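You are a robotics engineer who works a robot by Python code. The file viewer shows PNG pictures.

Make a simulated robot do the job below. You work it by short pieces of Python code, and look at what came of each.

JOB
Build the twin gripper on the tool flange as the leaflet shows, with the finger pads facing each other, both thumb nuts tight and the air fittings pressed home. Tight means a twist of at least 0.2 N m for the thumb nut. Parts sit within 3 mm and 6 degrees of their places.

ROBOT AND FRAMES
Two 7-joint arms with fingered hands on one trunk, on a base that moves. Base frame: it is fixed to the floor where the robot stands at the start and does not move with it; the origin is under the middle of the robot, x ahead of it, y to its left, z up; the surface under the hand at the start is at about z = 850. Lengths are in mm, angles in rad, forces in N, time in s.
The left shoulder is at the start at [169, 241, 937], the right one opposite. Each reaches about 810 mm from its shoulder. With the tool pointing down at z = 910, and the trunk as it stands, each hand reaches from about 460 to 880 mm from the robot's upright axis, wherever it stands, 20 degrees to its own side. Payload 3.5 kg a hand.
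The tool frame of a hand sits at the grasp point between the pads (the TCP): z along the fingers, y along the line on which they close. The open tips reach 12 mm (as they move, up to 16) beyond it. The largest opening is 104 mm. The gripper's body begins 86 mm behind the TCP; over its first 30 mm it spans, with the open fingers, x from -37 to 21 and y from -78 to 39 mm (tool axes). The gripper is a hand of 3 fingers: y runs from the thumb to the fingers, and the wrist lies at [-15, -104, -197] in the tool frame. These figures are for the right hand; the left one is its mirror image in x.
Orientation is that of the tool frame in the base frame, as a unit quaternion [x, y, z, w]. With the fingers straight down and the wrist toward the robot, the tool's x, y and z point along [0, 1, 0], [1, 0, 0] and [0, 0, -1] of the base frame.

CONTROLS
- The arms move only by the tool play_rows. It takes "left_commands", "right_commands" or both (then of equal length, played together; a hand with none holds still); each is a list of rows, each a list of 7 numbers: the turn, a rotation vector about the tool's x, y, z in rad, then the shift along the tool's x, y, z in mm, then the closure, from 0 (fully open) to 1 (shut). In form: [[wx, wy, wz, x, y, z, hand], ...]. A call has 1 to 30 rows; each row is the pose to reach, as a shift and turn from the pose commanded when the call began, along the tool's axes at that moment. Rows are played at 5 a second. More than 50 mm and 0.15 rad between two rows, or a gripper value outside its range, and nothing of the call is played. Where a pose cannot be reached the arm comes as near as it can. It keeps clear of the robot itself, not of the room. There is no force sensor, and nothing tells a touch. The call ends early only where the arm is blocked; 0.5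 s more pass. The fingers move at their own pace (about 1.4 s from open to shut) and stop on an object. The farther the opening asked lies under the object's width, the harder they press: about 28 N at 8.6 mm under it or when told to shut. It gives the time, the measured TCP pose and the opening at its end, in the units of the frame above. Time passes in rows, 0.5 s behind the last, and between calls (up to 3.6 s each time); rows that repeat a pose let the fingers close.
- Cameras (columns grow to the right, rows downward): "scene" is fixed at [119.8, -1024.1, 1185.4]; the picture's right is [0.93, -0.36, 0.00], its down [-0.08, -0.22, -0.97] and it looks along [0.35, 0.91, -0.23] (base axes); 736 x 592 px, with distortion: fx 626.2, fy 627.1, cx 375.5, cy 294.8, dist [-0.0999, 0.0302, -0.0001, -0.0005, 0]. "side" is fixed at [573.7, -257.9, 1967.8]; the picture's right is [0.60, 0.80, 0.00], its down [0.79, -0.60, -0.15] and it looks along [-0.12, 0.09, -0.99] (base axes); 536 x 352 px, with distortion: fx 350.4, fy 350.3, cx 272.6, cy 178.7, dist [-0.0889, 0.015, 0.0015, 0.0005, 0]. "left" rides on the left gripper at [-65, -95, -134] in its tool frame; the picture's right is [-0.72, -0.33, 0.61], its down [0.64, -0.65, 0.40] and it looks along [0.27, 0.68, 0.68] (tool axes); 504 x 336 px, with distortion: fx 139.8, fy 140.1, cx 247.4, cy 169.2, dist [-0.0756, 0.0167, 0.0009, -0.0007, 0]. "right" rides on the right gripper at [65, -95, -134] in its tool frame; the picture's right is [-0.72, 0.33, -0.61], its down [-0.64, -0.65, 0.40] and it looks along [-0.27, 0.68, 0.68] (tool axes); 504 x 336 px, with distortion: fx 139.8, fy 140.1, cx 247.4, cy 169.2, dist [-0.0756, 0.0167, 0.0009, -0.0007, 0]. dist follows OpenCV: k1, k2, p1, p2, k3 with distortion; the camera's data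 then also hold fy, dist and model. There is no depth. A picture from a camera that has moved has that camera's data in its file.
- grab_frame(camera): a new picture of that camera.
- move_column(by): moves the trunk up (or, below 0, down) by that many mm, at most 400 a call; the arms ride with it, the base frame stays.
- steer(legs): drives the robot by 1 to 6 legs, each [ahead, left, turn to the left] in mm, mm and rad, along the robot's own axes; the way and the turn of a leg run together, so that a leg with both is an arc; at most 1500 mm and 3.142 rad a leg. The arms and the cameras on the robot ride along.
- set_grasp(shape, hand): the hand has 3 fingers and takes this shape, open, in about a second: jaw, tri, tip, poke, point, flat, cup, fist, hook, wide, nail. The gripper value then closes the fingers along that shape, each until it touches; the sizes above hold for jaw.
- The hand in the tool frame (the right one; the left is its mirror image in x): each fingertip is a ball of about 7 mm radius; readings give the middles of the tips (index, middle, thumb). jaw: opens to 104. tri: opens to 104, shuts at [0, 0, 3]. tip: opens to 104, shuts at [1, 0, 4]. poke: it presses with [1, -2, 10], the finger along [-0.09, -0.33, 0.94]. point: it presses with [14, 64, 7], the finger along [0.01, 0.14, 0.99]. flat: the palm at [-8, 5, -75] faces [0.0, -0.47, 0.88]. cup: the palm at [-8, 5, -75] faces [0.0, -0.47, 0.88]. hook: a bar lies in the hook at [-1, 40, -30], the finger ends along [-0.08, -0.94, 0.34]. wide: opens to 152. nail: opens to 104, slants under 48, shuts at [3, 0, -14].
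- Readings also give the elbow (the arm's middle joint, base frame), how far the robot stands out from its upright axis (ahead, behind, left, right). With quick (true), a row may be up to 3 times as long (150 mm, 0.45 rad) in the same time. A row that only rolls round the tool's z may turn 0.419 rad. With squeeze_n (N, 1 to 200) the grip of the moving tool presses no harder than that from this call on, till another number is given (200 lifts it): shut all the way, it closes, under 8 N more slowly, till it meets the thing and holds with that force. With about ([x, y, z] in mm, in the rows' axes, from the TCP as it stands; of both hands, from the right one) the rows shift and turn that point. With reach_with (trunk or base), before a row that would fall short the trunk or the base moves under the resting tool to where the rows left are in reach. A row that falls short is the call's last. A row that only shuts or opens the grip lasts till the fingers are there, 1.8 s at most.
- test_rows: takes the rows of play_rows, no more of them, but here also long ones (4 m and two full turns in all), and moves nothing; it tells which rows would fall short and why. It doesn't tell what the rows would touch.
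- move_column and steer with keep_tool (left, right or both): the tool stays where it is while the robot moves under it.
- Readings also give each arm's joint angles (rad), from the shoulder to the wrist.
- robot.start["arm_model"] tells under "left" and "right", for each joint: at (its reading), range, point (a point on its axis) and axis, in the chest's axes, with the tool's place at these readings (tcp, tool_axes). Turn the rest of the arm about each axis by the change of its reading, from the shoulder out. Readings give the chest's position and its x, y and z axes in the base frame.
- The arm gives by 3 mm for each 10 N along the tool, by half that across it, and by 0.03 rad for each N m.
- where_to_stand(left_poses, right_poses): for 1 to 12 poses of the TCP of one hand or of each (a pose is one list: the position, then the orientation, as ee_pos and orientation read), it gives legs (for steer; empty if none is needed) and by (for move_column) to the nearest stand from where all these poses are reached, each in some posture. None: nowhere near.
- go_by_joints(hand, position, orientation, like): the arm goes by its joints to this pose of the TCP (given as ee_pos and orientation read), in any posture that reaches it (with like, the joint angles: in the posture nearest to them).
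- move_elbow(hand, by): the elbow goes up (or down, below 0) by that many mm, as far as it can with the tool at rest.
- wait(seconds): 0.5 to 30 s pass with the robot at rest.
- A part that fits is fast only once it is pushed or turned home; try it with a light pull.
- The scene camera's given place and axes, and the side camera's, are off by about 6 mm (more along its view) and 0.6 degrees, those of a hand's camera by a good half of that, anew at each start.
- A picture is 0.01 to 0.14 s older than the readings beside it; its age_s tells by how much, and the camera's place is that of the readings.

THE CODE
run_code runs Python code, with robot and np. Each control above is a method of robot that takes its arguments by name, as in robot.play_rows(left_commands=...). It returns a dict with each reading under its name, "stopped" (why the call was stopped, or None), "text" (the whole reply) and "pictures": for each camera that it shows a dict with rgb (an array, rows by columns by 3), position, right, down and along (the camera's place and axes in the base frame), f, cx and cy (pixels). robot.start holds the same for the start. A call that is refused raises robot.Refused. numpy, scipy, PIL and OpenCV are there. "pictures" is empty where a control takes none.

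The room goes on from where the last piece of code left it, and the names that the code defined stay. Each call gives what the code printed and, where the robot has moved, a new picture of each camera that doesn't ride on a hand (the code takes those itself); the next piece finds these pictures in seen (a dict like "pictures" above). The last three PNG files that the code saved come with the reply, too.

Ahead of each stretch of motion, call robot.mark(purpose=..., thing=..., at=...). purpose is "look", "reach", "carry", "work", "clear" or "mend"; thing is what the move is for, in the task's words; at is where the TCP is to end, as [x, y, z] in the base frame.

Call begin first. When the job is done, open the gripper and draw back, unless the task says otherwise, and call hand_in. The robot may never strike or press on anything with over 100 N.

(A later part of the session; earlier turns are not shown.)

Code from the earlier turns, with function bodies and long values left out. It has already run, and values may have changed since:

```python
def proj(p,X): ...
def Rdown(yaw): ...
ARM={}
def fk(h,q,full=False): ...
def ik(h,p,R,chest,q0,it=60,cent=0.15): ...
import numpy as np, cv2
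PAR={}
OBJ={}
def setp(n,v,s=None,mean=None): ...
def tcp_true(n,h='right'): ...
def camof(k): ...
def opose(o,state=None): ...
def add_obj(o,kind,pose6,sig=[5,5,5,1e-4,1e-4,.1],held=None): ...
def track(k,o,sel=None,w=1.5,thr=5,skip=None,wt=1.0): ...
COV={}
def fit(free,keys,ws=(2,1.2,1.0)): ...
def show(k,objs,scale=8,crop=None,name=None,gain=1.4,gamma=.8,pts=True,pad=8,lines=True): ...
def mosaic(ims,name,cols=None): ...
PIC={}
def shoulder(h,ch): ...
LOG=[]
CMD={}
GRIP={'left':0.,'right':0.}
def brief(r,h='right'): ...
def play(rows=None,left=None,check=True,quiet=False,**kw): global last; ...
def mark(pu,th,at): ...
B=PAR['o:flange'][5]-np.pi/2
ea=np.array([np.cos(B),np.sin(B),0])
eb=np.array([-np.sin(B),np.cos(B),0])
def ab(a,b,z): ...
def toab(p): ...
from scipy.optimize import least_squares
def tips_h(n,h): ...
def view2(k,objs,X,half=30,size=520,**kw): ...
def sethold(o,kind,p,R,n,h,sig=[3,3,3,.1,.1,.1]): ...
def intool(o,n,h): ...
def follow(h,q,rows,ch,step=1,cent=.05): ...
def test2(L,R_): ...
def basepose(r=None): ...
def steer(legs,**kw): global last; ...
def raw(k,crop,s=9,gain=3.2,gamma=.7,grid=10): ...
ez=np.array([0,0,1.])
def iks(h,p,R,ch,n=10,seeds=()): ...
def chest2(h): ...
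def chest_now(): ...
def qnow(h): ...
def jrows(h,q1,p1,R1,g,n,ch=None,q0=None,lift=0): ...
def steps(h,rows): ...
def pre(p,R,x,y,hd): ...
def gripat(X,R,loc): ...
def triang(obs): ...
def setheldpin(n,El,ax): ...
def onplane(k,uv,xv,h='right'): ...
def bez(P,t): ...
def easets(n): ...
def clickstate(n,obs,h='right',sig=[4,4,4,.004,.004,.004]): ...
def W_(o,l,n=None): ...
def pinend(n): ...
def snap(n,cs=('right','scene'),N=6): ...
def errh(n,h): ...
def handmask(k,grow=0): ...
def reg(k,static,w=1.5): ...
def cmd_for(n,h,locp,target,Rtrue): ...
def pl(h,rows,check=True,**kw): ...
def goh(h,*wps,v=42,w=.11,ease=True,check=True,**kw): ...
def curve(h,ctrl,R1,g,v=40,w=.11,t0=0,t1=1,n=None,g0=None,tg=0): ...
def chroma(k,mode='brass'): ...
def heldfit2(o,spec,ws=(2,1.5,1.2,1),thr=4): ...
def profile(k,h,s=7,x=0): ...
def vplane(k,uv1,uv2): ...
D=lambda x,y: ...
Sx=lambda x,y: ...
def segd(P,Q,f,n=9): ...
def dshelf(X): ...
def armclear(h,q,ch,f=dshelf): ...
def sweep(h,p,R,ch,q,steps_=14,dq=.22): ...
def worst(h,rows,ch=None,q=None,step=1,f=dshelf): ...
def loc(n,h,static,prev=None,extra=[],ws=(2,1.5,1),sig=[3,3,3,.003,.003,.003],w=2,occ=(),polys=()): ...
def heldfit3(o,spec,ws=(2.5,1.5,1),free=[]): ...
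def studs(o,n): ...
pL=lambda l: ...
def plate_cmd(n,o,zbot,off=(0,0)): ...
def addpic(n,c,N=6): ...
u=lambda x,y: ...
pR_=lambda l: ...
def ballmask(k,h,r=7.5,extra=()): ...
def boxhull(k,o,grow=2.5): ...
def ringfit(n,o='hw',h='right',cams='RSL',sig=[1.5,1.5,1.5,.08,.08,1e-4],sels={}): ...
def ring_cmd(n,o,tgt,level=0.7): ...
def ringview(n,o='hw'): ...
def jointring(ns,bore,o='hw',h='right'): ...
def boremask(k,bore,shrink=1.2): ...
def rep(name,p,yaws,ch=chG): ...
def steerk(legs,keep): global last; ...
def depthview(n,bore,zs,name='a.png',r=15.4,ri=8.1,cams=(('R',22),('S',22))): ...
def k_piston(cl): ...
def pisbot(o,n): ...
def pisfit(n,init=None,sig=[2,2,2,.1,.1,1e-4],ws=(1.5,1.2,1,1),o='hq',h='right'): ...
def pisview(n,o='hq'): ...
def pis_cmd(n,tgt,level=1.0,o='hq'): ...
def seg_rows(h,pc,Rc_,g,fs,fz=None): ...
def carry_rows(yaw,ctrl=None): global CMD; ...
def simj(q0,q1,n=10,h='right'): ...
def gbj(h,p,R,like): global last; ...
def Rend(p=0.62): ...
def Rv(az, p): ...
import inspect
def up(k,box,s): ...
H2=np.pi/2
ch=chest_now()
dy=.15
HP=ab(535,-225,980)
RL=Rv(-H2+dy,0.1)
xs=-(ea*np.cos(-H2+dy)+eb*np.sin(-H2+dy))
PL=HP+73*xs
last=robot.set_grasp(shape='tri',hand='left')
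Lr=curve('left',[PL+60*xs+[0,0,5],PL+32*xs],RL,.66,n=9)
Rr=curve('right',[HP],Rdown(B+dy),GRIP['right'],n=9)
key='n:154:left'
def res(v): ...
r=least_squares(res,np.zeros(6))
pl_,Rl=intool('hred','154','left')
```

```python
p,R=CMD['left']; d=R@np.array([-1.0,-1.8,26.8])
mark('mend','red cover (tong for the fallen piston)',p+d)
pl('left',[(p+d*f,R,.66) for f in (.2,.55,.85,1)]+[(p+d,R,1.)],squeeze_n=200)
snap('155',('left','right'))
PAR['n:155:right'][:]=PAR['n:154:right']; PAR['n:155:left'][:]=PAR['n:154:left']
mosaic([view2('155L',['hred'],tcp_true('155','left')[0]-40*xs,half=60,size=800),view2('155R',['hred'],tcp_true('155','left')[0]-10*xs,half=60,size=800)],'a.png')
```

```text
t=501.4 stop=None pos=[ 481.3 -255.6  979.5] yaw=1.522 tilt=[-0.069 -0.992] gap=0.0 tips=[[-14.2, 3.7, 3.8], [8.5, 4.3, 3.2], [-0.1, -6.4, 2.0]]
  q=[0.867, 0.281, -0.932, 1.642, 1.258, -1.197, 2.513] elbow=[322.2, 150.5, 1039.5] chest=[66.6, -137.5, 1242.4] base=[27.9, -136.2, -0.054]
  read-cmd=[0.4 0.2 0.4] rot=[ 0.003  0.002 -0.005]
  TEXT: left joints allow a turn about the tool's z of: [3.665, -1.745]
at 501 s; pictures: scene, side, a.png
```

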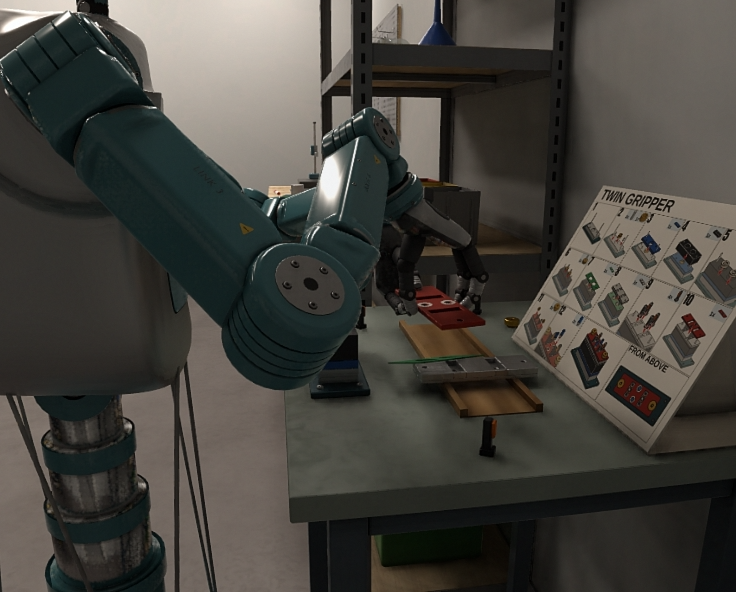

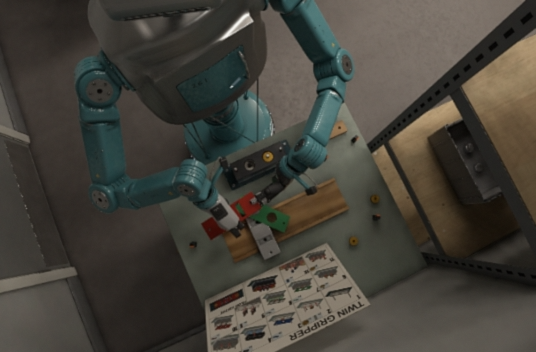

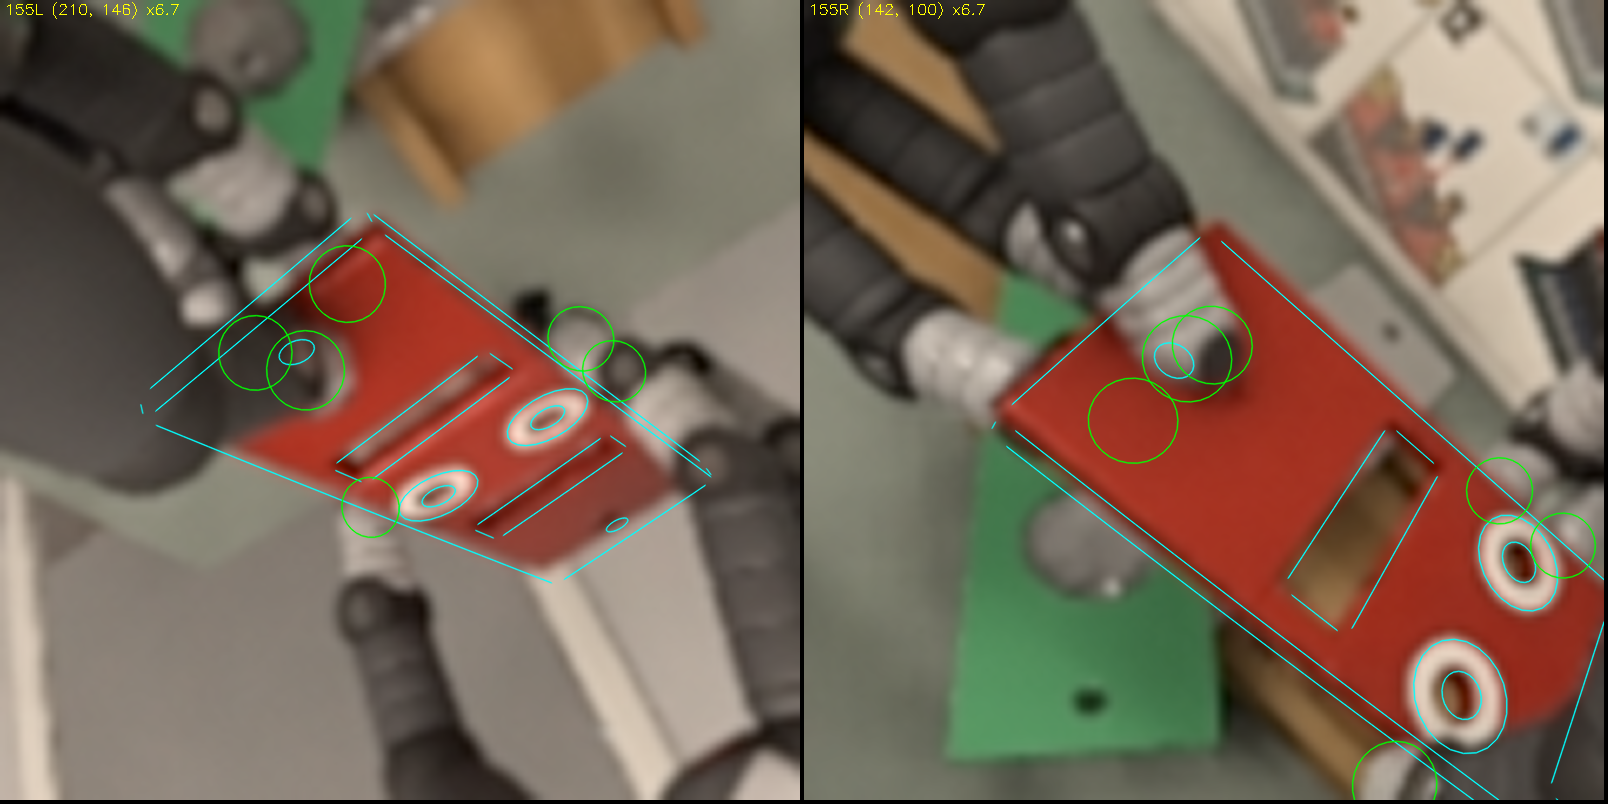

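```python
pg,Rg=opose('gtmp'); gx,gn=Rg[:,0],Rg[:,2]; hole=pg-73*gx; print(toab(hole))
def Rgr(dl):
    z=gx*np.cos(dl)-gn*np.sin(dl); y=-gx*np.sin(dl)-gn*np.cos(dl); return np.stack([np.cross(y,z),y,z],1)
print(ARM['right']['rng'].T,qnow('right'))
for dl in (.15,.3):
  for back in (0,70):
    P_=hole-back*Rgr(dl)[:,2]+[0,0,back*.5]
    r=iks('right',P_,Rgr(dl),ch,14,seeds=[[.9,.8,-1.0,1.35,1.65,-1.1,2.0],[.6,.3,-.7,1.9,.5,-1.2,2.6]])
    print(dl,back,toab(P_).round())
    for x in r[:9]: print('   ',x[0],x[1],toab(x[2]).round())
```

```text
[ 508.1 -187.   892.8]
[[-1.152 -0.401 -2.566  0.035 -2.862 -2.007 -3.002]
 [ 2.967  2.566  2.566  2.513  2.862  2.007  3.002]] [ 0.726  0.621 -0.71   2.246  0.443 -1.777  0.923]
0.15 0 [ 508. -187.  893.]
    0.26 [ 1.13  0.83 -1.74  2.25  0.33 -1.23 -2.12] [ 374. -524. 1122.]
    0.26 [ 1.04  0.84 -1.63  2.25  0.32 -1.25 -2.19] [ 363. -528. 1107.]
    0.26 [ 1.11  0.83 -1.71  2.25  0.32 -1.23 -2.14] [ 371. -526. 1118.]
    0.26 [ 1.15  0.83 -1.76  2.25  0.33 -1.22 -2.11] [ 376. -524. 1124.]
    0.26 [ 1.15  0.83 -1.76  2.25  0.33 -1.22 -2.11] [ 375. -524. 1124.]
    0.26 [ 1.11  0.83 -1.71  2.25  0.32 -1.23 -2.14] [ 371. -526. 1118.]
    0.26 [ 1.11  0.83 -1.72  2.25  0.32 -1.23 -2.14] [ 371. -526. 1118.]
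    0.26 [ 1.1   0.83 -1.7   2.25  0.32 -1.24 -2.15] [ 370. -526. 1117.]
    0.21 [-0.1  -0.19 -0.15  2.25 -0.08 -1.49  2.51] [ 113. -300.  945.]
0.15 70 [ 457. -228.  952.]
0.3 0 [ 508. -187.  893.]
    0.29 [ 1.24  0.76 -1.75  2.22  0.56 -1.33 -2.15] [ 394. -505. 1136.]
    0.29 [ 1.23  0.76 -1.75  2.22  0.56 -1.33 -2.15] [ 394. -505. 1135.]
    0.29 [ 1.25  0.76 -1.76  2.22  0.56 -1.32 -2.14] [ 396. -504. 1138.]
    0.29 [ 1.25  0.76 -1.77  2.22  0.56 -1.32 -2.14] [ 396. -504. 1138.]
    0.29 [ 1.27  0.75 -1.79  2.22  0.56 -1.31 -2.12] [ 398. -503. 1142.]
    0.29 [ 1.25  0.76 -1.76  2.22  0.56 -1.32 -2.14] [ 396. -504. 1138.]
    0.29 [ 1.26  0.76 -1.77  2.22  0.56 -1.32 -2.13] [ 397. -504. 1139.]
    0.29 [ 1.25  0.76 -1.77  2.22  0.56 -1.32 -2.14] [ 396. -504. 1139.]
    0.29 [ 1.27  0.75 -1.78  2.22  0.56 -1.32 -2.13] [ 398. -503. 1141.]
0.3 70 [ 459. -224.  961.]
at 501 s; pictures: none, as the robot has not moved
```

```python
I3=(np.zeros(3),np.eye(3))
qf=np.array([.48,-.07,-.87,.64,-.26,-.83,2.47]); pf,Rf=fk('right',qf,True)[:2]
print(pf,Rf.round(2))
rg0=ARM['right']['rng'].copy(); ARM['right']['rng']=rg0.copy(); ARM['right']['rng'][4]=[-7,7]; ARM['right']['rng'][6]=[-7,7]
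S=sweep('right',pf,Rf,I3,qf,14,.25); S.sort(key=lambda s:s[0][2])
for q,e in S: print(q.round(2),fk('right',q,True)[2][3].round())
print('grasp sweep')
S=sweep('right',hole,Rgr(.3),ch,np.array([1.24,.76,-1.75,2.22,.56,-1.33,4.13]),20,.25); S.sort(key=lambda s:s[0][2])
for q,e in S: print(q.round(2),toab(ch[0]+ch[1]@fk('right',q,True)[2][3]).round())
ARM['right']['rng']=rg0
# floor episode in the log
for i,(c,r) in enumerate(LOG):
    if r['chest position'][2]<930 and i%4==0: print(i,r['right_joint angles'],r['left_joint angles'],r['chest position'],np.round(r['chest axes'][0],2),np.round(c[0]))
```

```text
[ 482.091  -75.102 -610.093] [[ 0.87  0.34  0.35]
 [ 0.16 -0.88  0.44]
 [ 0.46 -0.32 -0.83]]
[ 0.95 -0.14 -2.55  0.64  0.91 -0.66  3.19] [ 248. -184. -192.]
[ 0.91 -0.09 -2.36  0.64  0.78 -0.71  3.13] [ 244. -193. -199.]
[ 0.87 -0.05 -2.18  0.64  0.64 -0.75  3.05] [ 238. -201. -207.]
[ 0.81 -0.02 -1.99  0.64  0.51 -0.78  2.98] [ 231. -208. -215.]
[ 0.76 -0.   -1.8   0.64  0.38 -0.81  2.89] [ 223. -212. -223.]
[ 0.7   0.01 -1.62  0.64  0.26 -0.83  2.81] [ 213. -213. -232.]
[ 0.64  0.   -1.43  0.64  0.13 -0.84  2.73] [ 204. -213. -239.]
[ 0.58 -0.01 -1.24  0.64 -0.   -0.85  2.64] [ 194. -210. -246.]
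[ 0.53 -0.04 -1.06  0.64 -0.13 -0.84  2.56] [ 184. -205. -252.]
[ 0.48 -0.07 -0.87  0.64 -0.26 -0.83  2.47] [ 175. -198. -257.]
[ 0.44 -0.11 -0.68  0.64 -0.39 -0.81  2.39] [ 166. -189. -260.]
[ 0.4  -0.16 -0.5   0.64 -0.52 -0.78  2.3 ] [ 159. -178. -262.]
[ 0.38 -0.22 -0.32  0.64 -0.65 -0.74  2.23] [ 154. -167. -262.]
[ 0.37 -0.28 -0.13  0.64 -0.78 -0.7   2.15] [ 150. -155. -260.]
[ 0.36 -0.33  0.06  0.64 -0.92 -0.65  2.09] [ 148. -143. -257.]
[ 0.37 -0.39  0.24  0.64 -1.05 -0.6   2.03] [ 148. -132. -252.]
grasp sweep
[ 1.86  0.43 -2.48  2.22  0.58 -0.97  4.73] [ 448. -419. 1272.]
[ 1.76  0.53 -2.35  2.22  0.6  -1.05  4.59] [ 442. -445. 1245.]
[ 1.65  0.62 -2.22  2.22  0.6  -1.13  4.46] [ 434. -467. 1217.]
[ 1.52  0.68 -2.07  2.22  0.59 -1.2   4.35] [ 422. -484. 1189.]
[ 1.38  0.73 -1.91  2.22  0.58 -1.27  4.24] [ 409. -496. 1162.]
[ 1.24  0.76 -1.75  2.22  0.56 -1.33  4.14] [ 395. -505. 1136.]
[ 1.09  0.77 -1.59  2.22  0.53 -1.39  4.04] [ 379. -509. 1110.]
[ 0.94  0.76 -1.42  2.22  0.5  -1.44  3.94] [ 362. -511. 1086.]
[ 0.8   0.74 -1.26  2.22  0.46 -1.5   3.83] [ 343. -509. 1061.]
[ 0.66  0.69 -1.1   2.22  0.42 -1.55  3.72] [ 322. -503. 1037.]
[ 0.53  0.63 -0.96  2.22  0.36 -1.6   3.61] [ 300. -492. 1014.]
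[ 0.41  0.55 -0.82  2.22  0.3  -1.64  3.48] [ 276. -477.  992.]
[ 0.31  0.46 -0.69  2.22  0.23 -1.68  3.34] [ 251. -457.  973.]
[ 0.22  0.34 -0.57  2.22  0.15 -1.71  3.2 ] [ 226. -431.  957.]
[ 0.15  0.22 -0.47  2.22  0.07 -1.72  3.04] [ 201. -401.  945.]
[ 0.09  0.09 -0.38  2.22 -0.02 -1.73  2.89] [ 179. -367.  939.]
[ 0.04 -0.05 -0.29  2.22 -0.11 -1.72  2.73] [ 159. -330.  939.]
[ 0.   -0.19 -0.21  2.22 -0.2  -1.69  2.57] [ 143. -292.  944.]
[-0.02 -0.34 -0.12  2.22 -0.28 -1.65  2.41] [ 130. -252.  956.]
68 [0.442, 0.044, -0.986, 0.934, -0.166, -1.028, 2.492] [0.237, 0.037, -0.527, 0.888, -0.169, -0.599, 2.337] [102.8, -957.2, 906.9] [ 0.15 -0.87 -0.47] [   52. -1102.   170.]
at 501 s; pictures: none, as the robot has not moved
```

```python
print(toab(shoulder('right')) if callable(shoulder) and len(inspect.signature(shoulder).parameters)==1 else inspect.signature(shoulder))
gh=np.array([gx[0],gx[1],0]); gh/=np.linalg.norm(gh); gl=np.cross(ez,gh)
qg=np.array([1.24,.76,-1.75,2.22,.56,-1.33,-2.15])
for dl in (.25,.35):
  for back,upz,lat in ((0,0,0),(32,0,0),(36,25,0),(36,45,0),(20,60,-40),(0,80,-60),(-30,100,-60)):
    P_=hole-back*gx+upz*ez+lat*gl; q,e,m,pts=ik('right',P_,Rgr(dl),ch,qg,40,.02); print(dl,back,upz,lat,toab(P_).round(),q.round(2),round(e,1))
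```

```text
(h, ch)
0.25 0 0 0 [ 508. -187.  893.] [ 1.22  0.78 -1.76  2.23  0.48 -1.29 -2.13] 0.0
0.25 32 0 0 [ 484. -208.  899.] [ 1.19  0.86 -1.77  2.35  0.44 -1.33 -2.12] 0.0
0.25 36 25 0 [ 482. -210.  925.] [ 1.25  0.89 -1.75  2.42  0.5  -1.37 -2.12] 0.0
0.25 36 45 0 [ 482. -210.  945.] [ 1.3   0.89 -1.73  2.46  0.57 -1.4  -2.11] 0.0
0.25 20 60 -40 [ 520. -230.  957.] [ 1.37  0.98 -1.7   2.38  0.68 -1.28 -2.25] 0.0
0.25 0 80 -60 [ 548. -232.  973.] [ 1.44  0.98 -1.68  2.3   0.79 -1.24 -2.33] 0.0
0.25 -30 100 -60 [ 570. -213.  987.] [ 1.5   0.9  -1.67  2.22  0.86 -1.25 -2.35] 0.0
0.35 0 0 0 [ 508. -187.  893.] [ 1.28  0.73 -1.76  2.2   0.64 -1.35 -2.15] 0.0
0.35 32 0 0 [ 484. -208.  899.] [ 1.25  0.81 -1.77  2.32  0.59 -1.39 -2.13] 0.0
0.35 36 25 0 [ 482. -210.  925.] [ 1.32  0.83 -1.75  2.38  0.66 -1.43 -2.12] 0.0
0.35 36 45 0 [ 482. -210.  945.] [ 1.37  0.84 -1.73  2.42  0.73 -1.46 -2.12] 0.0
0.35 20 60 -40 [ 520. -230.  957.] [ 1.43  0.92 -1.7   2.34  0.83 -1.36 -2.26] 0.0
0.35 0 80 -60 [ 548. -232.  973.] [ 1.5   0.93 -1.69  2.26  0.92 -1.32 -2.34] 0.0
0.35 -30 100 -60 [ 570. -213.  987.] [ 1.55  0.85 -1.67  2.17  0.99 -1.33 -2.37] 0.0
at 501 s; pictures: none, as the robot has not moved
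```

```python
pR,RR0=CMD['right']; pL,RL0=CMD['left']
Rr=[(pR,RR0,.33),(pR,RR0,.33),(pR+[0,0,8],RR0,.33),(pR+[0,0,22],RR0,.33),(pR+[0,0,36],RR0,.33)]
Lc=curve('left',[pL+60*eb,ab(490,20,1080)],Rv(-H2,.55),1.,v=28,w=.07,t0=.2)
n=len(Lc)
Rr+= [(pR+[0,0,36]+(ab(560,-270,1030)-pR-[0,0,36])*f,RR0,.33) for f in np.clip(np.arange(1,n+1)/6,0,1)]
Lr=[(pL,RL0,1.)]*5+Lc
print(len(Lr),steps('left',Lr),steps('right',Rr),test2(Lr,Rr))
F=follow('left',qnow('left'),Lr,ch,3); print([(f[0].round(2).tolist(),round(armclear('left',f[0],ch))) for f in F[-2:]]); print(worst('left',Lr,step=4))
print(follow('right',qnow('right'),Rr,ch,3)[-1][0].round(2))
```

```text
15 (np.float64(22.503265574378922), np.float64(0.06582496486009254)) (np.float64(14.0), np.float64(0.0)) True
[([0.97, 0.48, -0.86, 1.78, 1.39, -1.44, 2.51], 97), ([1.27, 0.63, -1.04, 1.82, 1.58, -1.52, 2.54], 72)]
[(77, 138, 0), (77, 143, 0), (63, 107, 0), (67, 72, 0)]
[ 1.37  1.01 -1.27  2.22  0.87 -1.45  1.19]
at 501 s; pictures: scene, side
```

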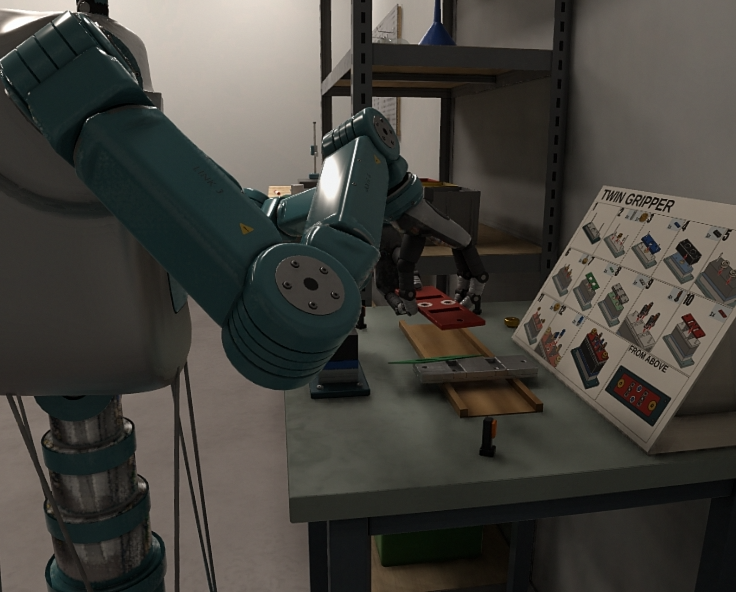

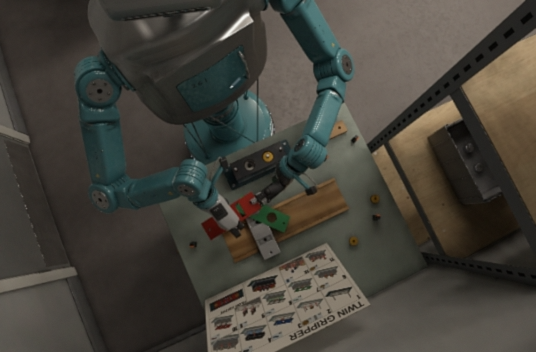

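```python
mark('mend','red cover (tong for the fallen piston)',Lr[-1][0])
play(Rr,left=Lr,check=False,quiet=True); brief(last); brief(last,'left')
snap('156',('left','right','scene'))
add_obj('lred','red',np.zeros(6),held='left')
def setplate2(o,n,h,hole,tip,sg):
    a=np.array(tip,float)-hole; a/=np.linalg.norm(a); x=sg*a; nrm=np.array([0,-1.,0])-a*(-a[1]); nrm/=np.linalg.norm(nrm); R=np.stack([x,np.cross(nrm,x),nrm],1)
    tp,tR=tcp_true(n,h); sethold(o,OBJ[o]['kind'],tp+tR@(np.array(hole)+73*a),tR@R,n,h)
print(PAR['o:lgr'],PAR['o:rred'])
mosaic([raw('156L',(190,130,350,280),5,2),raw('156S',(300,150,520,350),4,2)],'a.png')
```

```text
t=505.8 stop=None pos=[ 489.8 -382.1 1030.4] yaw=-0.062 tilt=[-0.    -0.003] gap=68.7 tips=[[7.7, 42.5, 4.1], [-9.7, 42.5, 4.1], [-0.3, -42.5, 3.5]]
  q=[0.799, 0.703, -0.546, 2.218, 0.63, -1.805, 0.817] elbow=[238.3, -572.5, 1072.2] chest=[66.7, -137.5, 1242.2] base=[27.9, -136.2, -0.054]
  read-cmd=[0.1 0.9 0.4] rot=[-0.003  0.     0.002]
  TEXT: left joints allow a turn about the tool's z of: [1.745, -1.396] | right joints allow a turn about the tool's z of: [1.92, -3.84]
t=505.8 stop=None pos=[ 482.2  -84.4 1080.7] yaw=1.363 tilt=[-0.181 -0.832] gap=0.0 tips=[[-7.1, 3.7, 3.1], [5.6, 5.8, 2.9], [0.6, -7.7, 1.7]]
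  q=[1.236, 0.588, -0.873, 1.827, 1.539, -1.775, 2.538] elbow=[349.9, 239.6, 1150.2] chest=[66.7, -137.5, 1242.2] base=[27.9, -136.2, -0.054]
  read-cmd=[-0.8  0.3  0.7] rot=[0.002 0.002 0.002]
  TEXT: left joints allow a turn about the tool's z of: [1.745, -1.396] | right joints allow a turn about the tool's z of: [1.92, -3.84]
[  3.153  -2.228 -73.247   1.558  -0.103   1.542] [ -5.673  -4.683 -73.27    1.567   0.043  -1.612]
at 506 s; pictures: scene, side, a.png
```

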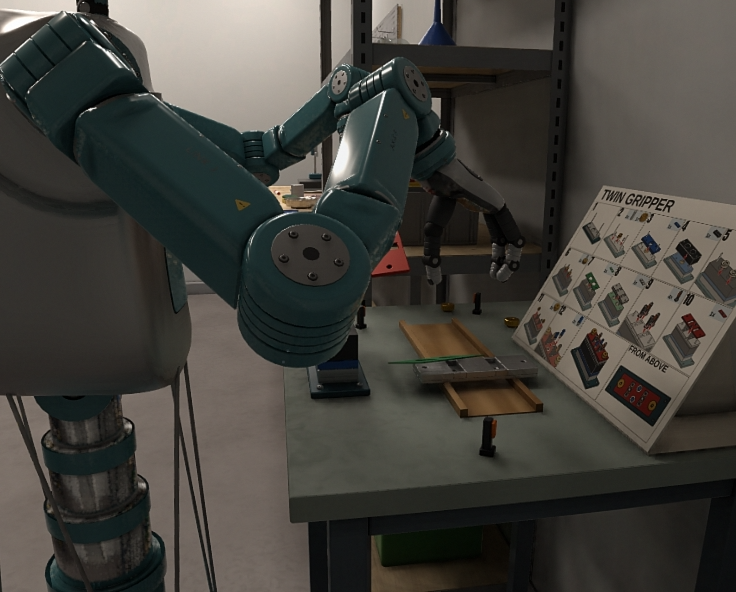

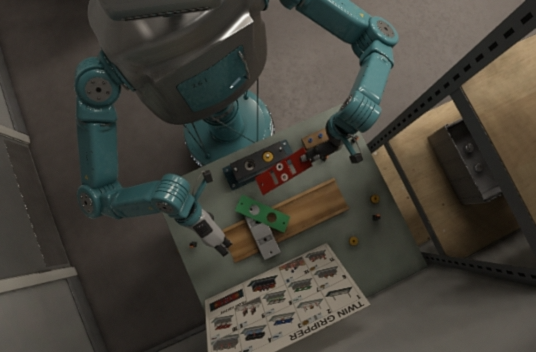

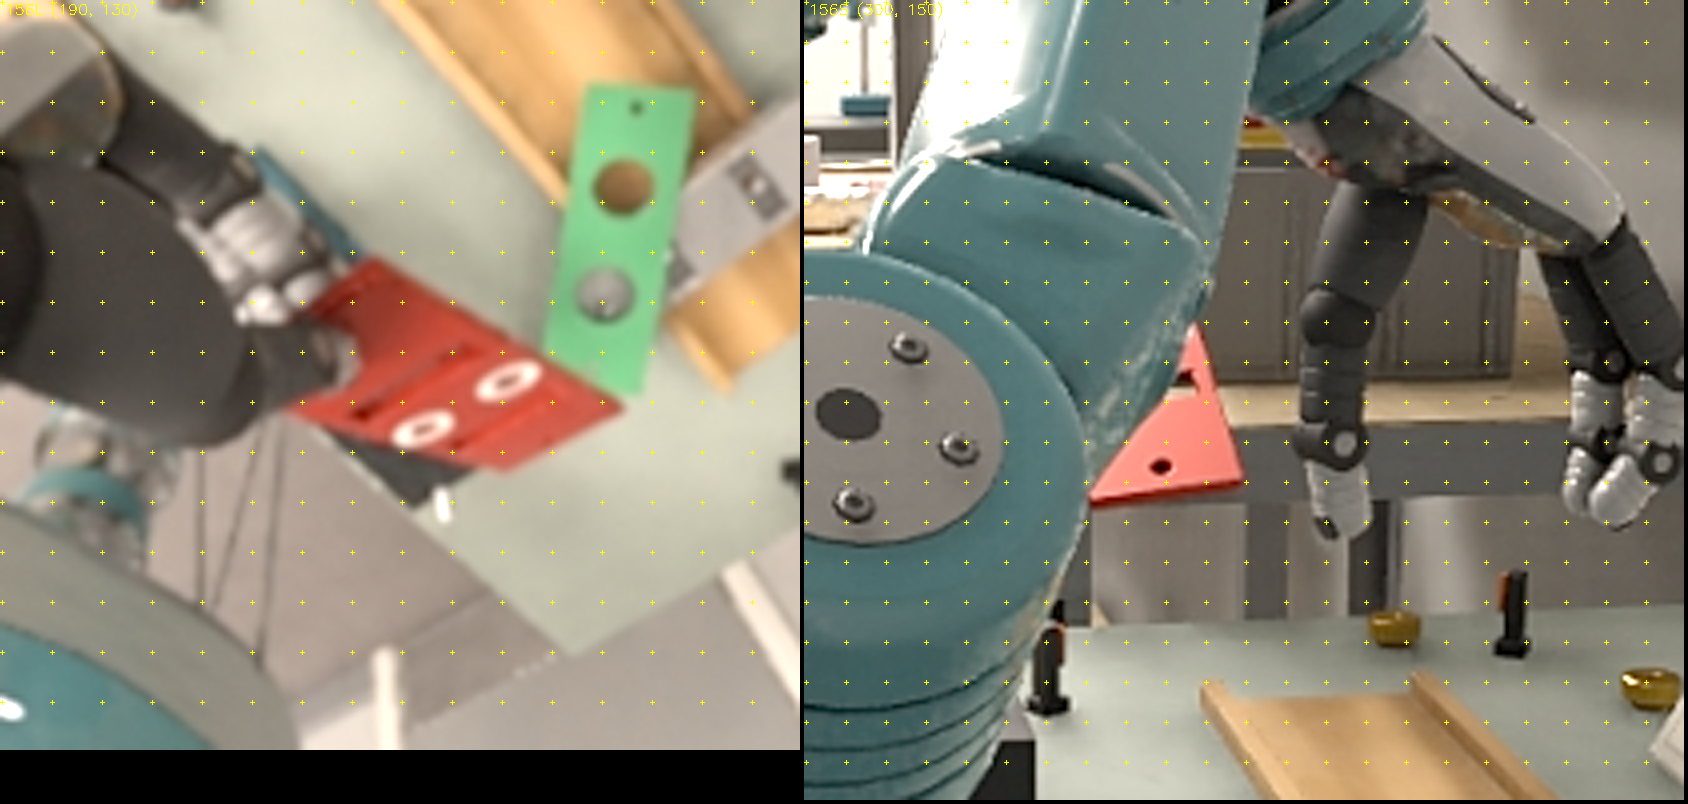

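```python
PAR['n:156:left'][:]=0
def ptfit(o,obs,sig=[3,3,2,.2,.2,.2],prior=True):
    key='o:'+o; v0=PAR[key].copy()
    def res(v):
        PAR[key][:]=v; out=[]
        for k,X,uv in obs:
            p,R=opose(o,PIC[k]['state']); out.append(proj(camof(k),p+R@np.array(X,float))[0]-uv)
        return np.r_[np.concatenate(out)/.5,(v-v0)/np.array(sig)]
    r=least_squares(res,v0); PAR[key][:]=r.x; print(o,r.x.round(3),r.fun.round(1))
setplate2('lred','156','left',[0,-2.3,1.5],[0,-3,159],1)
p,R=opose('lred','156'); s=np.sign(R[:,1]@ea); print(s)
ptfit('lred',[('156L',(85,28*s,0),(314.3,210.8)),('156L',(85,-28*s,0),(290.5,223.6)),('156L',(-85,28*s,0),(264.5,181.5)),('156L',(0,16*s,0),(291.3,205.6)),('156L',(0,-16*s,0),(274,215))],sig=[6,6,3,.2,.2,.2])
setp('o:lred',PAR['o:lred'],[3,3,2,.1,.1,.1])
heldfit3('lred',{'156L':'t\\+y|t-y|t\\+x|po'},ws=(1.5,1,.8))
def endinfo(o,n,h):
    pl_,Rl=intool(o,n,h); sg=np.sign(Rl[2,0]); print(o,'hole',(pl_-sg*73*Rl[:,0]).round(1),'tip',(pl_+sg*85*Rl[:,0]).round(1),'roll %.3f'%(Rl[1,1]*np.sign(Rl[0,1])))
endinfo('lred','156','left')
mosaic([show('156L',['lred'],700,pad=20),show('156S',['lred'],700,pad=20)],'a.png')
# right swing after backing 55 mm
ch0=chest_now(); back=55; b_,Z_=basepose(); ch=(ch0[0]-back*Z_[:,0],ch0[1]); dl=.32
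P0=hole-40*gx+75*ez; q0=qnow('right'); q1=ik('right',P0,Rgr(dl),ch,[1.0,.8,-1.4,2.2,.6,-1.5,-2.3],40,0)[0]; print(q1.round(2))
for s_ in simj(q0,q1,8): print(s_)
```

```text
1.0
lred [  2.856  -4.124 -72.536   1.549  -0.151  -1.622] [ 0.9  0.1  0.3  1.4  0.9  1.  -1.9 -1.9 -0.3 -0.5  0.5 -0.2  0.7 -0.1 -0.8 -0.3]
lred [  5.085  -7.042 -68.748   1.563  -0.169  -1.645] [0.265 0.461 1.089 0.003 0.009 0.007]
lred hole [-2.6 -6.9 -4.2] tip [ -8.   -7.2 153.7] roll 0.107
[ 1.14  0.83 -1.3   2.29  0.8  -1.55 -2.41]
([505.0, -278.0, 1030.0], 0.0, -0.06, [299.0, -517.0, 1072.0])
([498.0, -279.0, 1022.0], 0.27, 0.33, [304.0, -518.0, 1080.0])
([496.0, -281.0, 1016.0], 0.53, 0.7, [309.0, -519.0, 1088.0])
([499.0, -280.0, 1014.0], 0.76, 1.05, [313.0, -521.0, 1095.0])
([503.0, -273.0, 1011.0], 0.95, 1.41, [316.0, -522.0, 1103.0])
([506.0, -261.0, 1008.0], 1.08, 1.84, [320.0, -524.0, 1110.0])
([504.0, -245.0, 1001.0], 1.14, 2.46, [322.0, -527.0, 1118.0])
([495.0, -228.0, 991.0], 1.13, -2.98, [324.0, -529.0, 1126.0])
([479.0, -213.0, 976.0], 1.05, -2.26, [326.0, -532.0, 1133.0])
at 506 s; pictures: a.png
```

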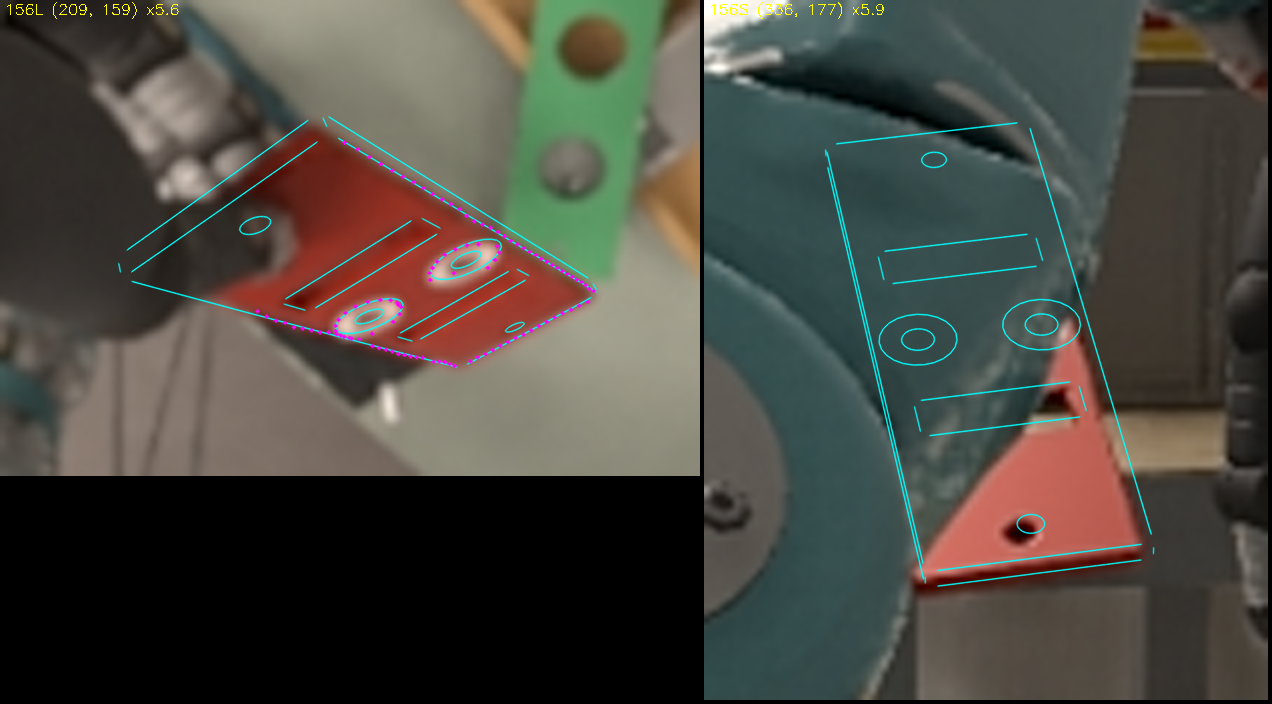

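```python
mark('mend','green gasket (tong for the fallen piston)',hole)
steer([[-55,0,0]])
ch=chest_now(); q0=qnow('right'); q1=ik('right',P0,Rgr(dl),ch,q1,40,0)[0]
gbj('right',P0,Rgr(dl),q1)
snap('157',('right','scene','side'))
PAR['n:157:right'][:]=0
mosaic([view2('157R',['gtmp','grey','flange'],hole,half=100,size=800),view2('157S',['gtmp','grey'],hole+[0,0,30],half=90,size=800)],'a.png')
```

```text
t=507.0 stop=None pos=[ 433.8 -380.4 1030.4] yaw=-0.062 tilt=[ 0.003 -0.003] gap=68.8 tips=[[7.7, 42.5, 4.1], [-9.7, 42.5, 4.1], [-0.3, -42.5, 3.5]]
  q=[0.799, 0.705, -0.545, 2.218, 0.632, -1.805, 0.815] elbow=[182.9, -567.4, 1072.4] chest=[11.7, -133.9, 1241.6] base=[-22.0, -130.4, -0.049]
  read-cmd=[0.1 0.9 0.4] rot=[-0.003  0.     0.002]
t=507.0 stop=None pos=[ 425.9  -82.  1081.4] yaw=1.357 tilt=[-0.18  -0.832] gap=0.0 tips=[[-8.7, 5.8, 4.6], [9.9, 5.7, 3.4], [2.9, -5.7, 1.8]]
  q=[1.236, 0.588, -0.871, 1.827, 1.538, -1.773, 2.534] elbow=[297.2, 241.0, 1147.3] chest=[11.7, -133.9, 1241.6] base=[-22.0, -130.4, -0.049]
  read-cmd=[-0.8  0.3  0.7] rot=[0.002 0.002 0.002]
[542.0, 240.0, 465.0, 498.0]
t=510.7 stop=None pos=[ 422.4 -307.7  976.2] yaw=-2.269 tilt=[0.789 0.361] gap=68.8 tips=[[7.7, 42.5, 4.1], [-9.7, 42.5, 4.1], [-0.3, -42.5, 3.5]]
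  q=[1.152, 0.826, -1.309, 2.293, 0.806, -1.552, -2.405] elbow=[206.3, -588.9, 1133.6] chest=[11.7, -134.9, 1240.9] base=[-22.3, -130.4, -0.049]
  read-cmd=[0.  2.  0.2] rot=[0.003 0.003 0.   ]
None
at 511 s; pictures: scene, side, a.png
```

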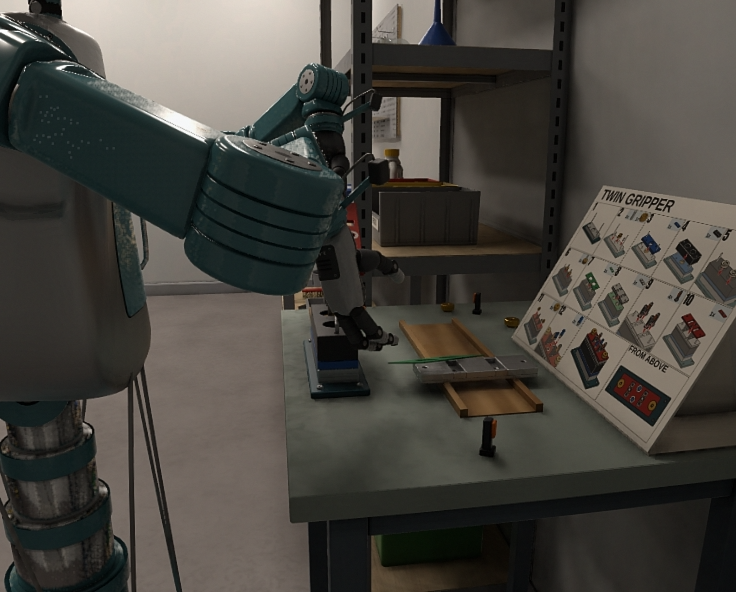

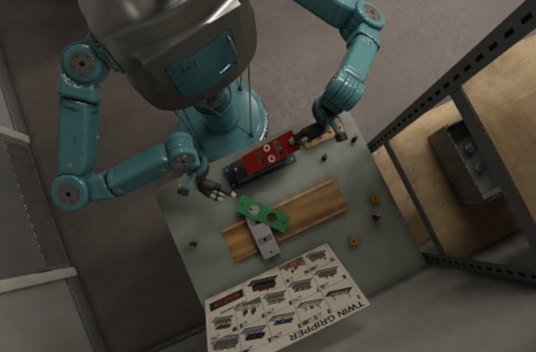

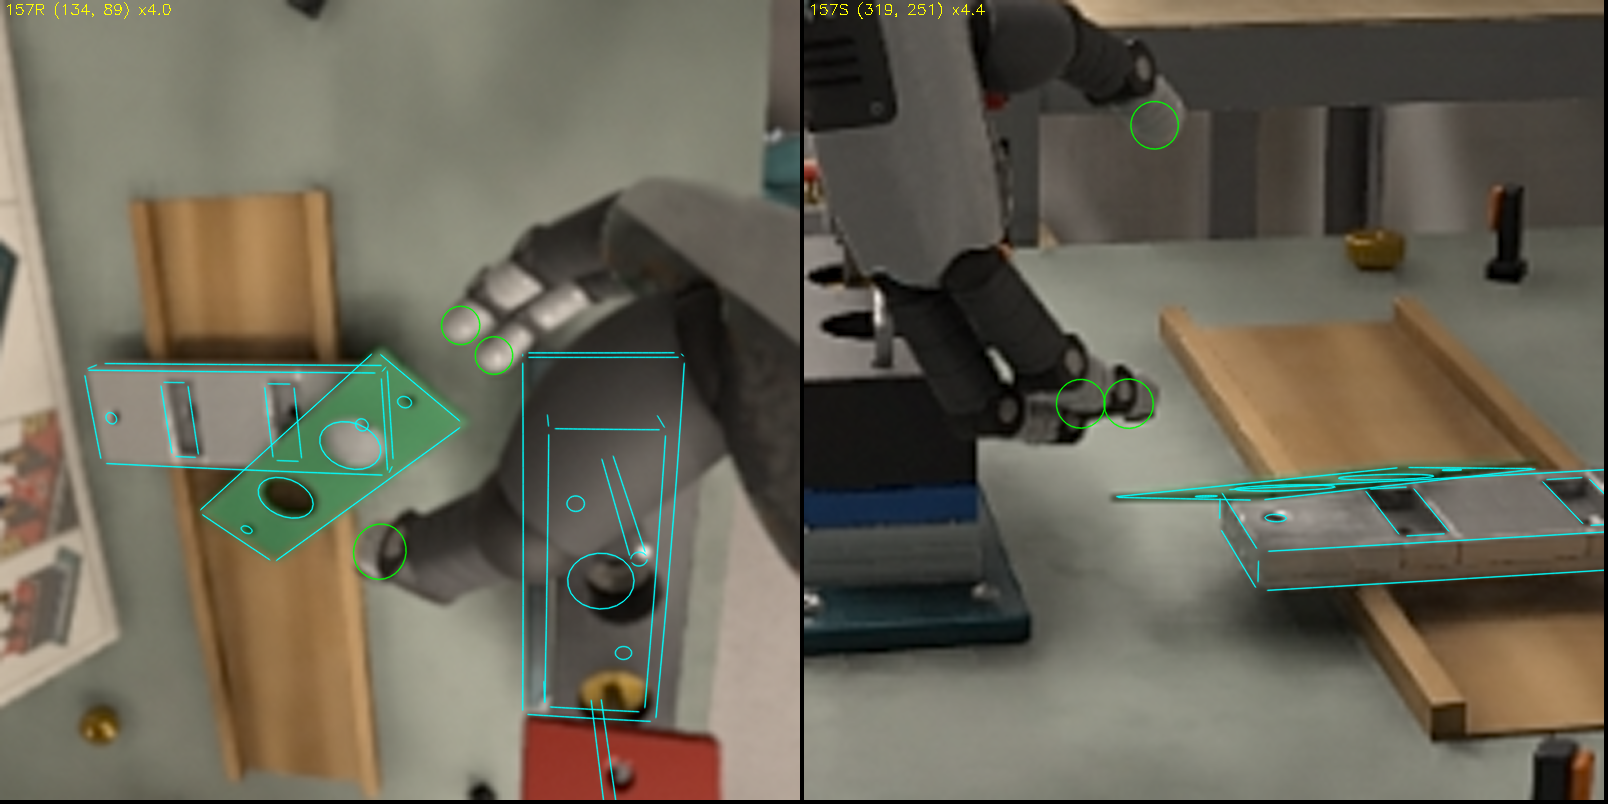

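```python
loc('157','right',{'gtmp':dict(sel='t|h|c'),'grey':dict(sel='t\\+x|t-y|h\\+')},w=3,ws=(3,2,1.2,1))
Rt=Rgr(dl); cp,cR=cmd_for('157','right',[0,-1,0],hole-32*gx,Rt)
rows=curve('right',[cp+[0,0,25]-6*gx,cp],cR,.68,n=8)
pl('right',rows)
snap('158',('right','scene'))
loc('158','right',{'gtmp':dict(sel='t|h|c'),'grey':dict(sel='t\\+x|t-y|h\\+')},prev='157')
tp,tR=tcp_true('158','right'); print(tR.T@(hole-tp))
mosaic([view2('158R',['gtmp','grey'],hole,half=70,size=800),view2('158S',['gtmp','grey'],hole,half=60,size=800)],'a.png')
```

```text
true 157 right [ 423.13 -307.79  976.66] true-cmd [0.76 1.89 0.65] [0.003 0.002 0.001] n [ 1.665  0.215  0.612  0.    -0.001 -0.   ] sd [0.19 0.17 0.28]
t=512.9 stop=None pos=[ 427.7 -307.3  898.5] yaw=-2.266 tilt=[0.792 0.36 ] gap=32.4 tips=[[8.2, 22.4, 3.6], [-9.3, 24.2, 3.8], [-0.1, -23.8, 2.7]]
  q=[1.019, 0.798, -1.412, 2.152, 0.611, -1.384, -2.414] elbow=[193.7, -581.4, 1105.8] chest=[11.8, -135.0, 1240.9] base=[-22.3, -130.4, -0.049]
  read-cmd=[-0.4  0.9  0.6] rot=[ 0.007 -0.    -0.001]
  TEXT: right joints allow a turn about the tool's z of: [4.014, -1.92]
true 158 right [ 429.87 -306.73  899.24] true-cmd [1.74 1.47 1.36] [0.006 0.004 0.004] n [ 3.355 -0.203  1.218 -0.001  0.001  0.004] sd [0.2  0.24 0.48]
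[ -0.848 -10.301  30.113]
at 513 s; pictures: scene, side, a.png
```

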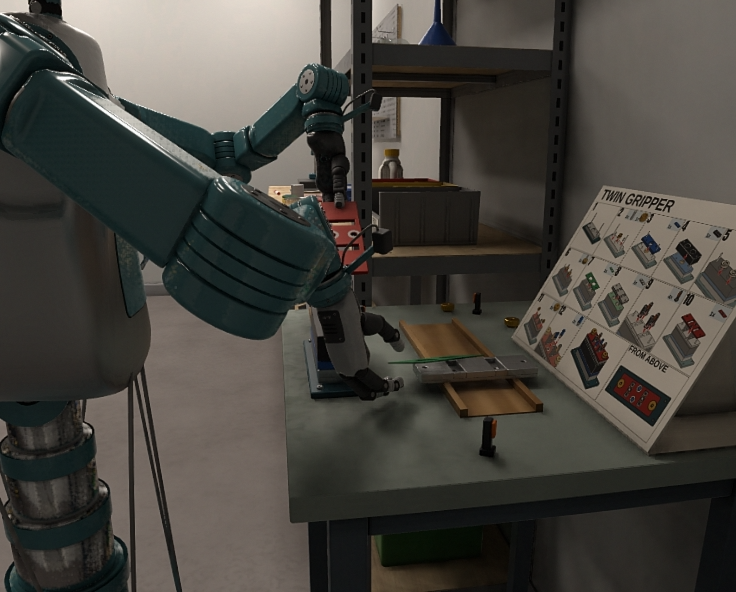

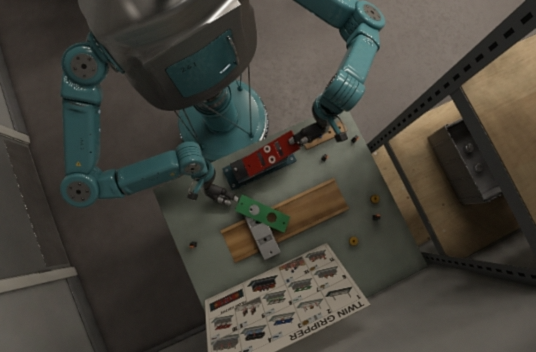

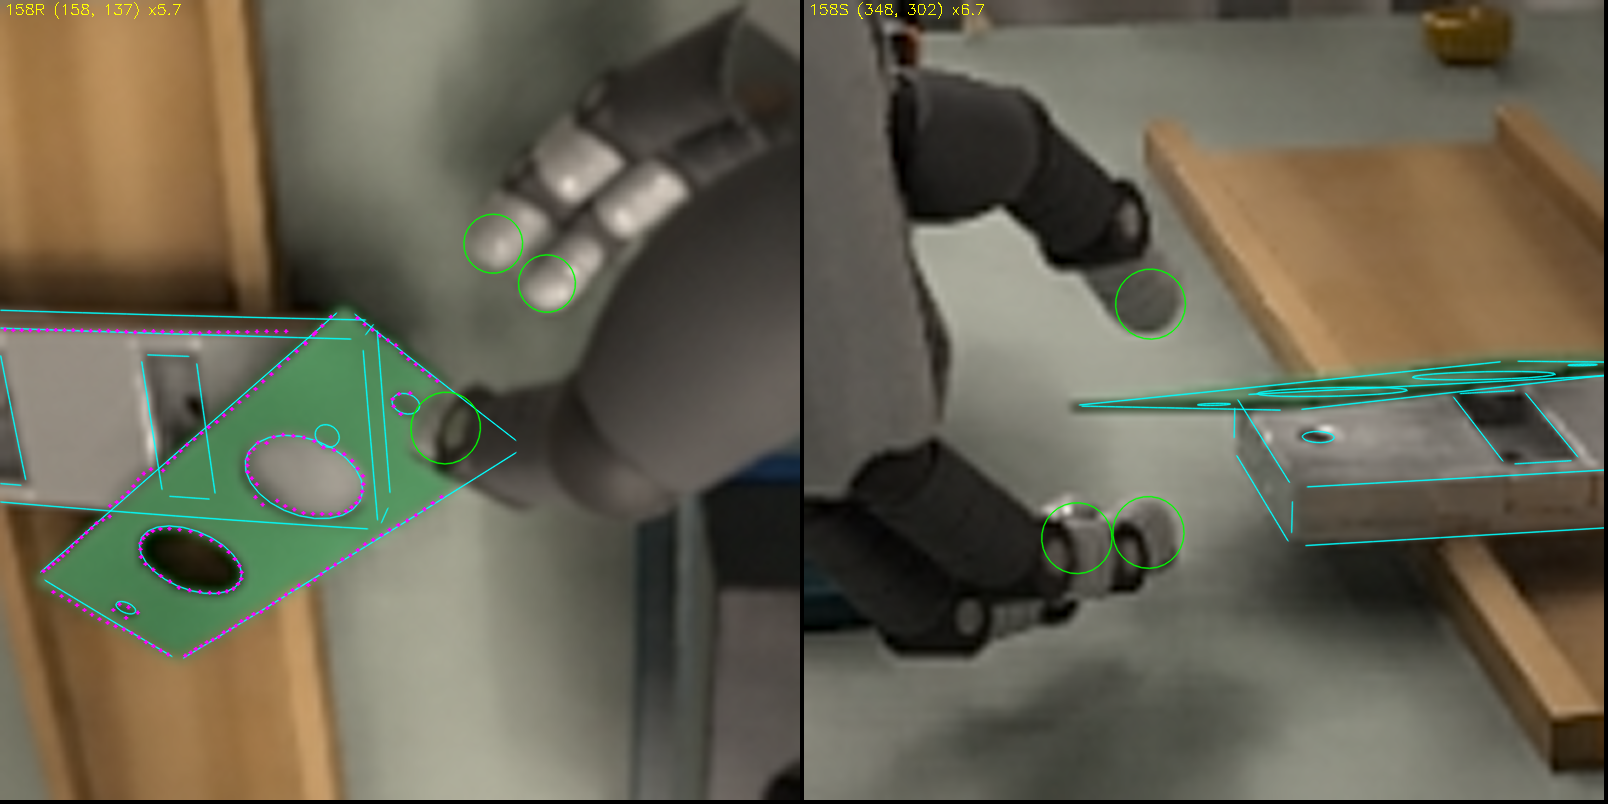

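```python
Rt=Rgr(.22); cp,cR=cmd_for('158','right',[0,-1.2,1.0],hole,Rt)
rows=seg_rows('right',cp,cR,.68,[.15,.45,.75,.93,1])+[(cp,cR,1.)]
pl('right',rows,squeeze_n=200)
snap('159',('right','scene'))
PAR['n:159:right'][:]=PAR['n:158:right']
mosaic([view2('159R',['gtmp','grey'],hole,half=70,size=800),view2('159S',['gtmp','grey'],hole,half=60,size=800)],'a.png')
```

```text
t=515.9 stop=None pos=[ 453.9 -292.1  891.7] yaw=-2.171 tilt=[0.823 0.395] gap=0.0 tips=[[9.3, 3.2, 4.0], [-9.2, 4.4, 4.4], [0.2, -8.8, 3.1]]
  q=[0.991, 0.757, -1.421, 2.07, 0.503, -1.272, -2.414] elbow=[198.3, -575.8, 1091.5] chest=[11.8, -135.0, 1240.9] base=[-22.3, -130.4, -0.049]
  read-cmd=[0.1 1.1 0.9] rot=[0.001 0.001 0.003]
  TEXT: right joints allow a turn about the tool's z of: [3.84, -1.92]
at 516 s; pictures: scene, side, a.png
```

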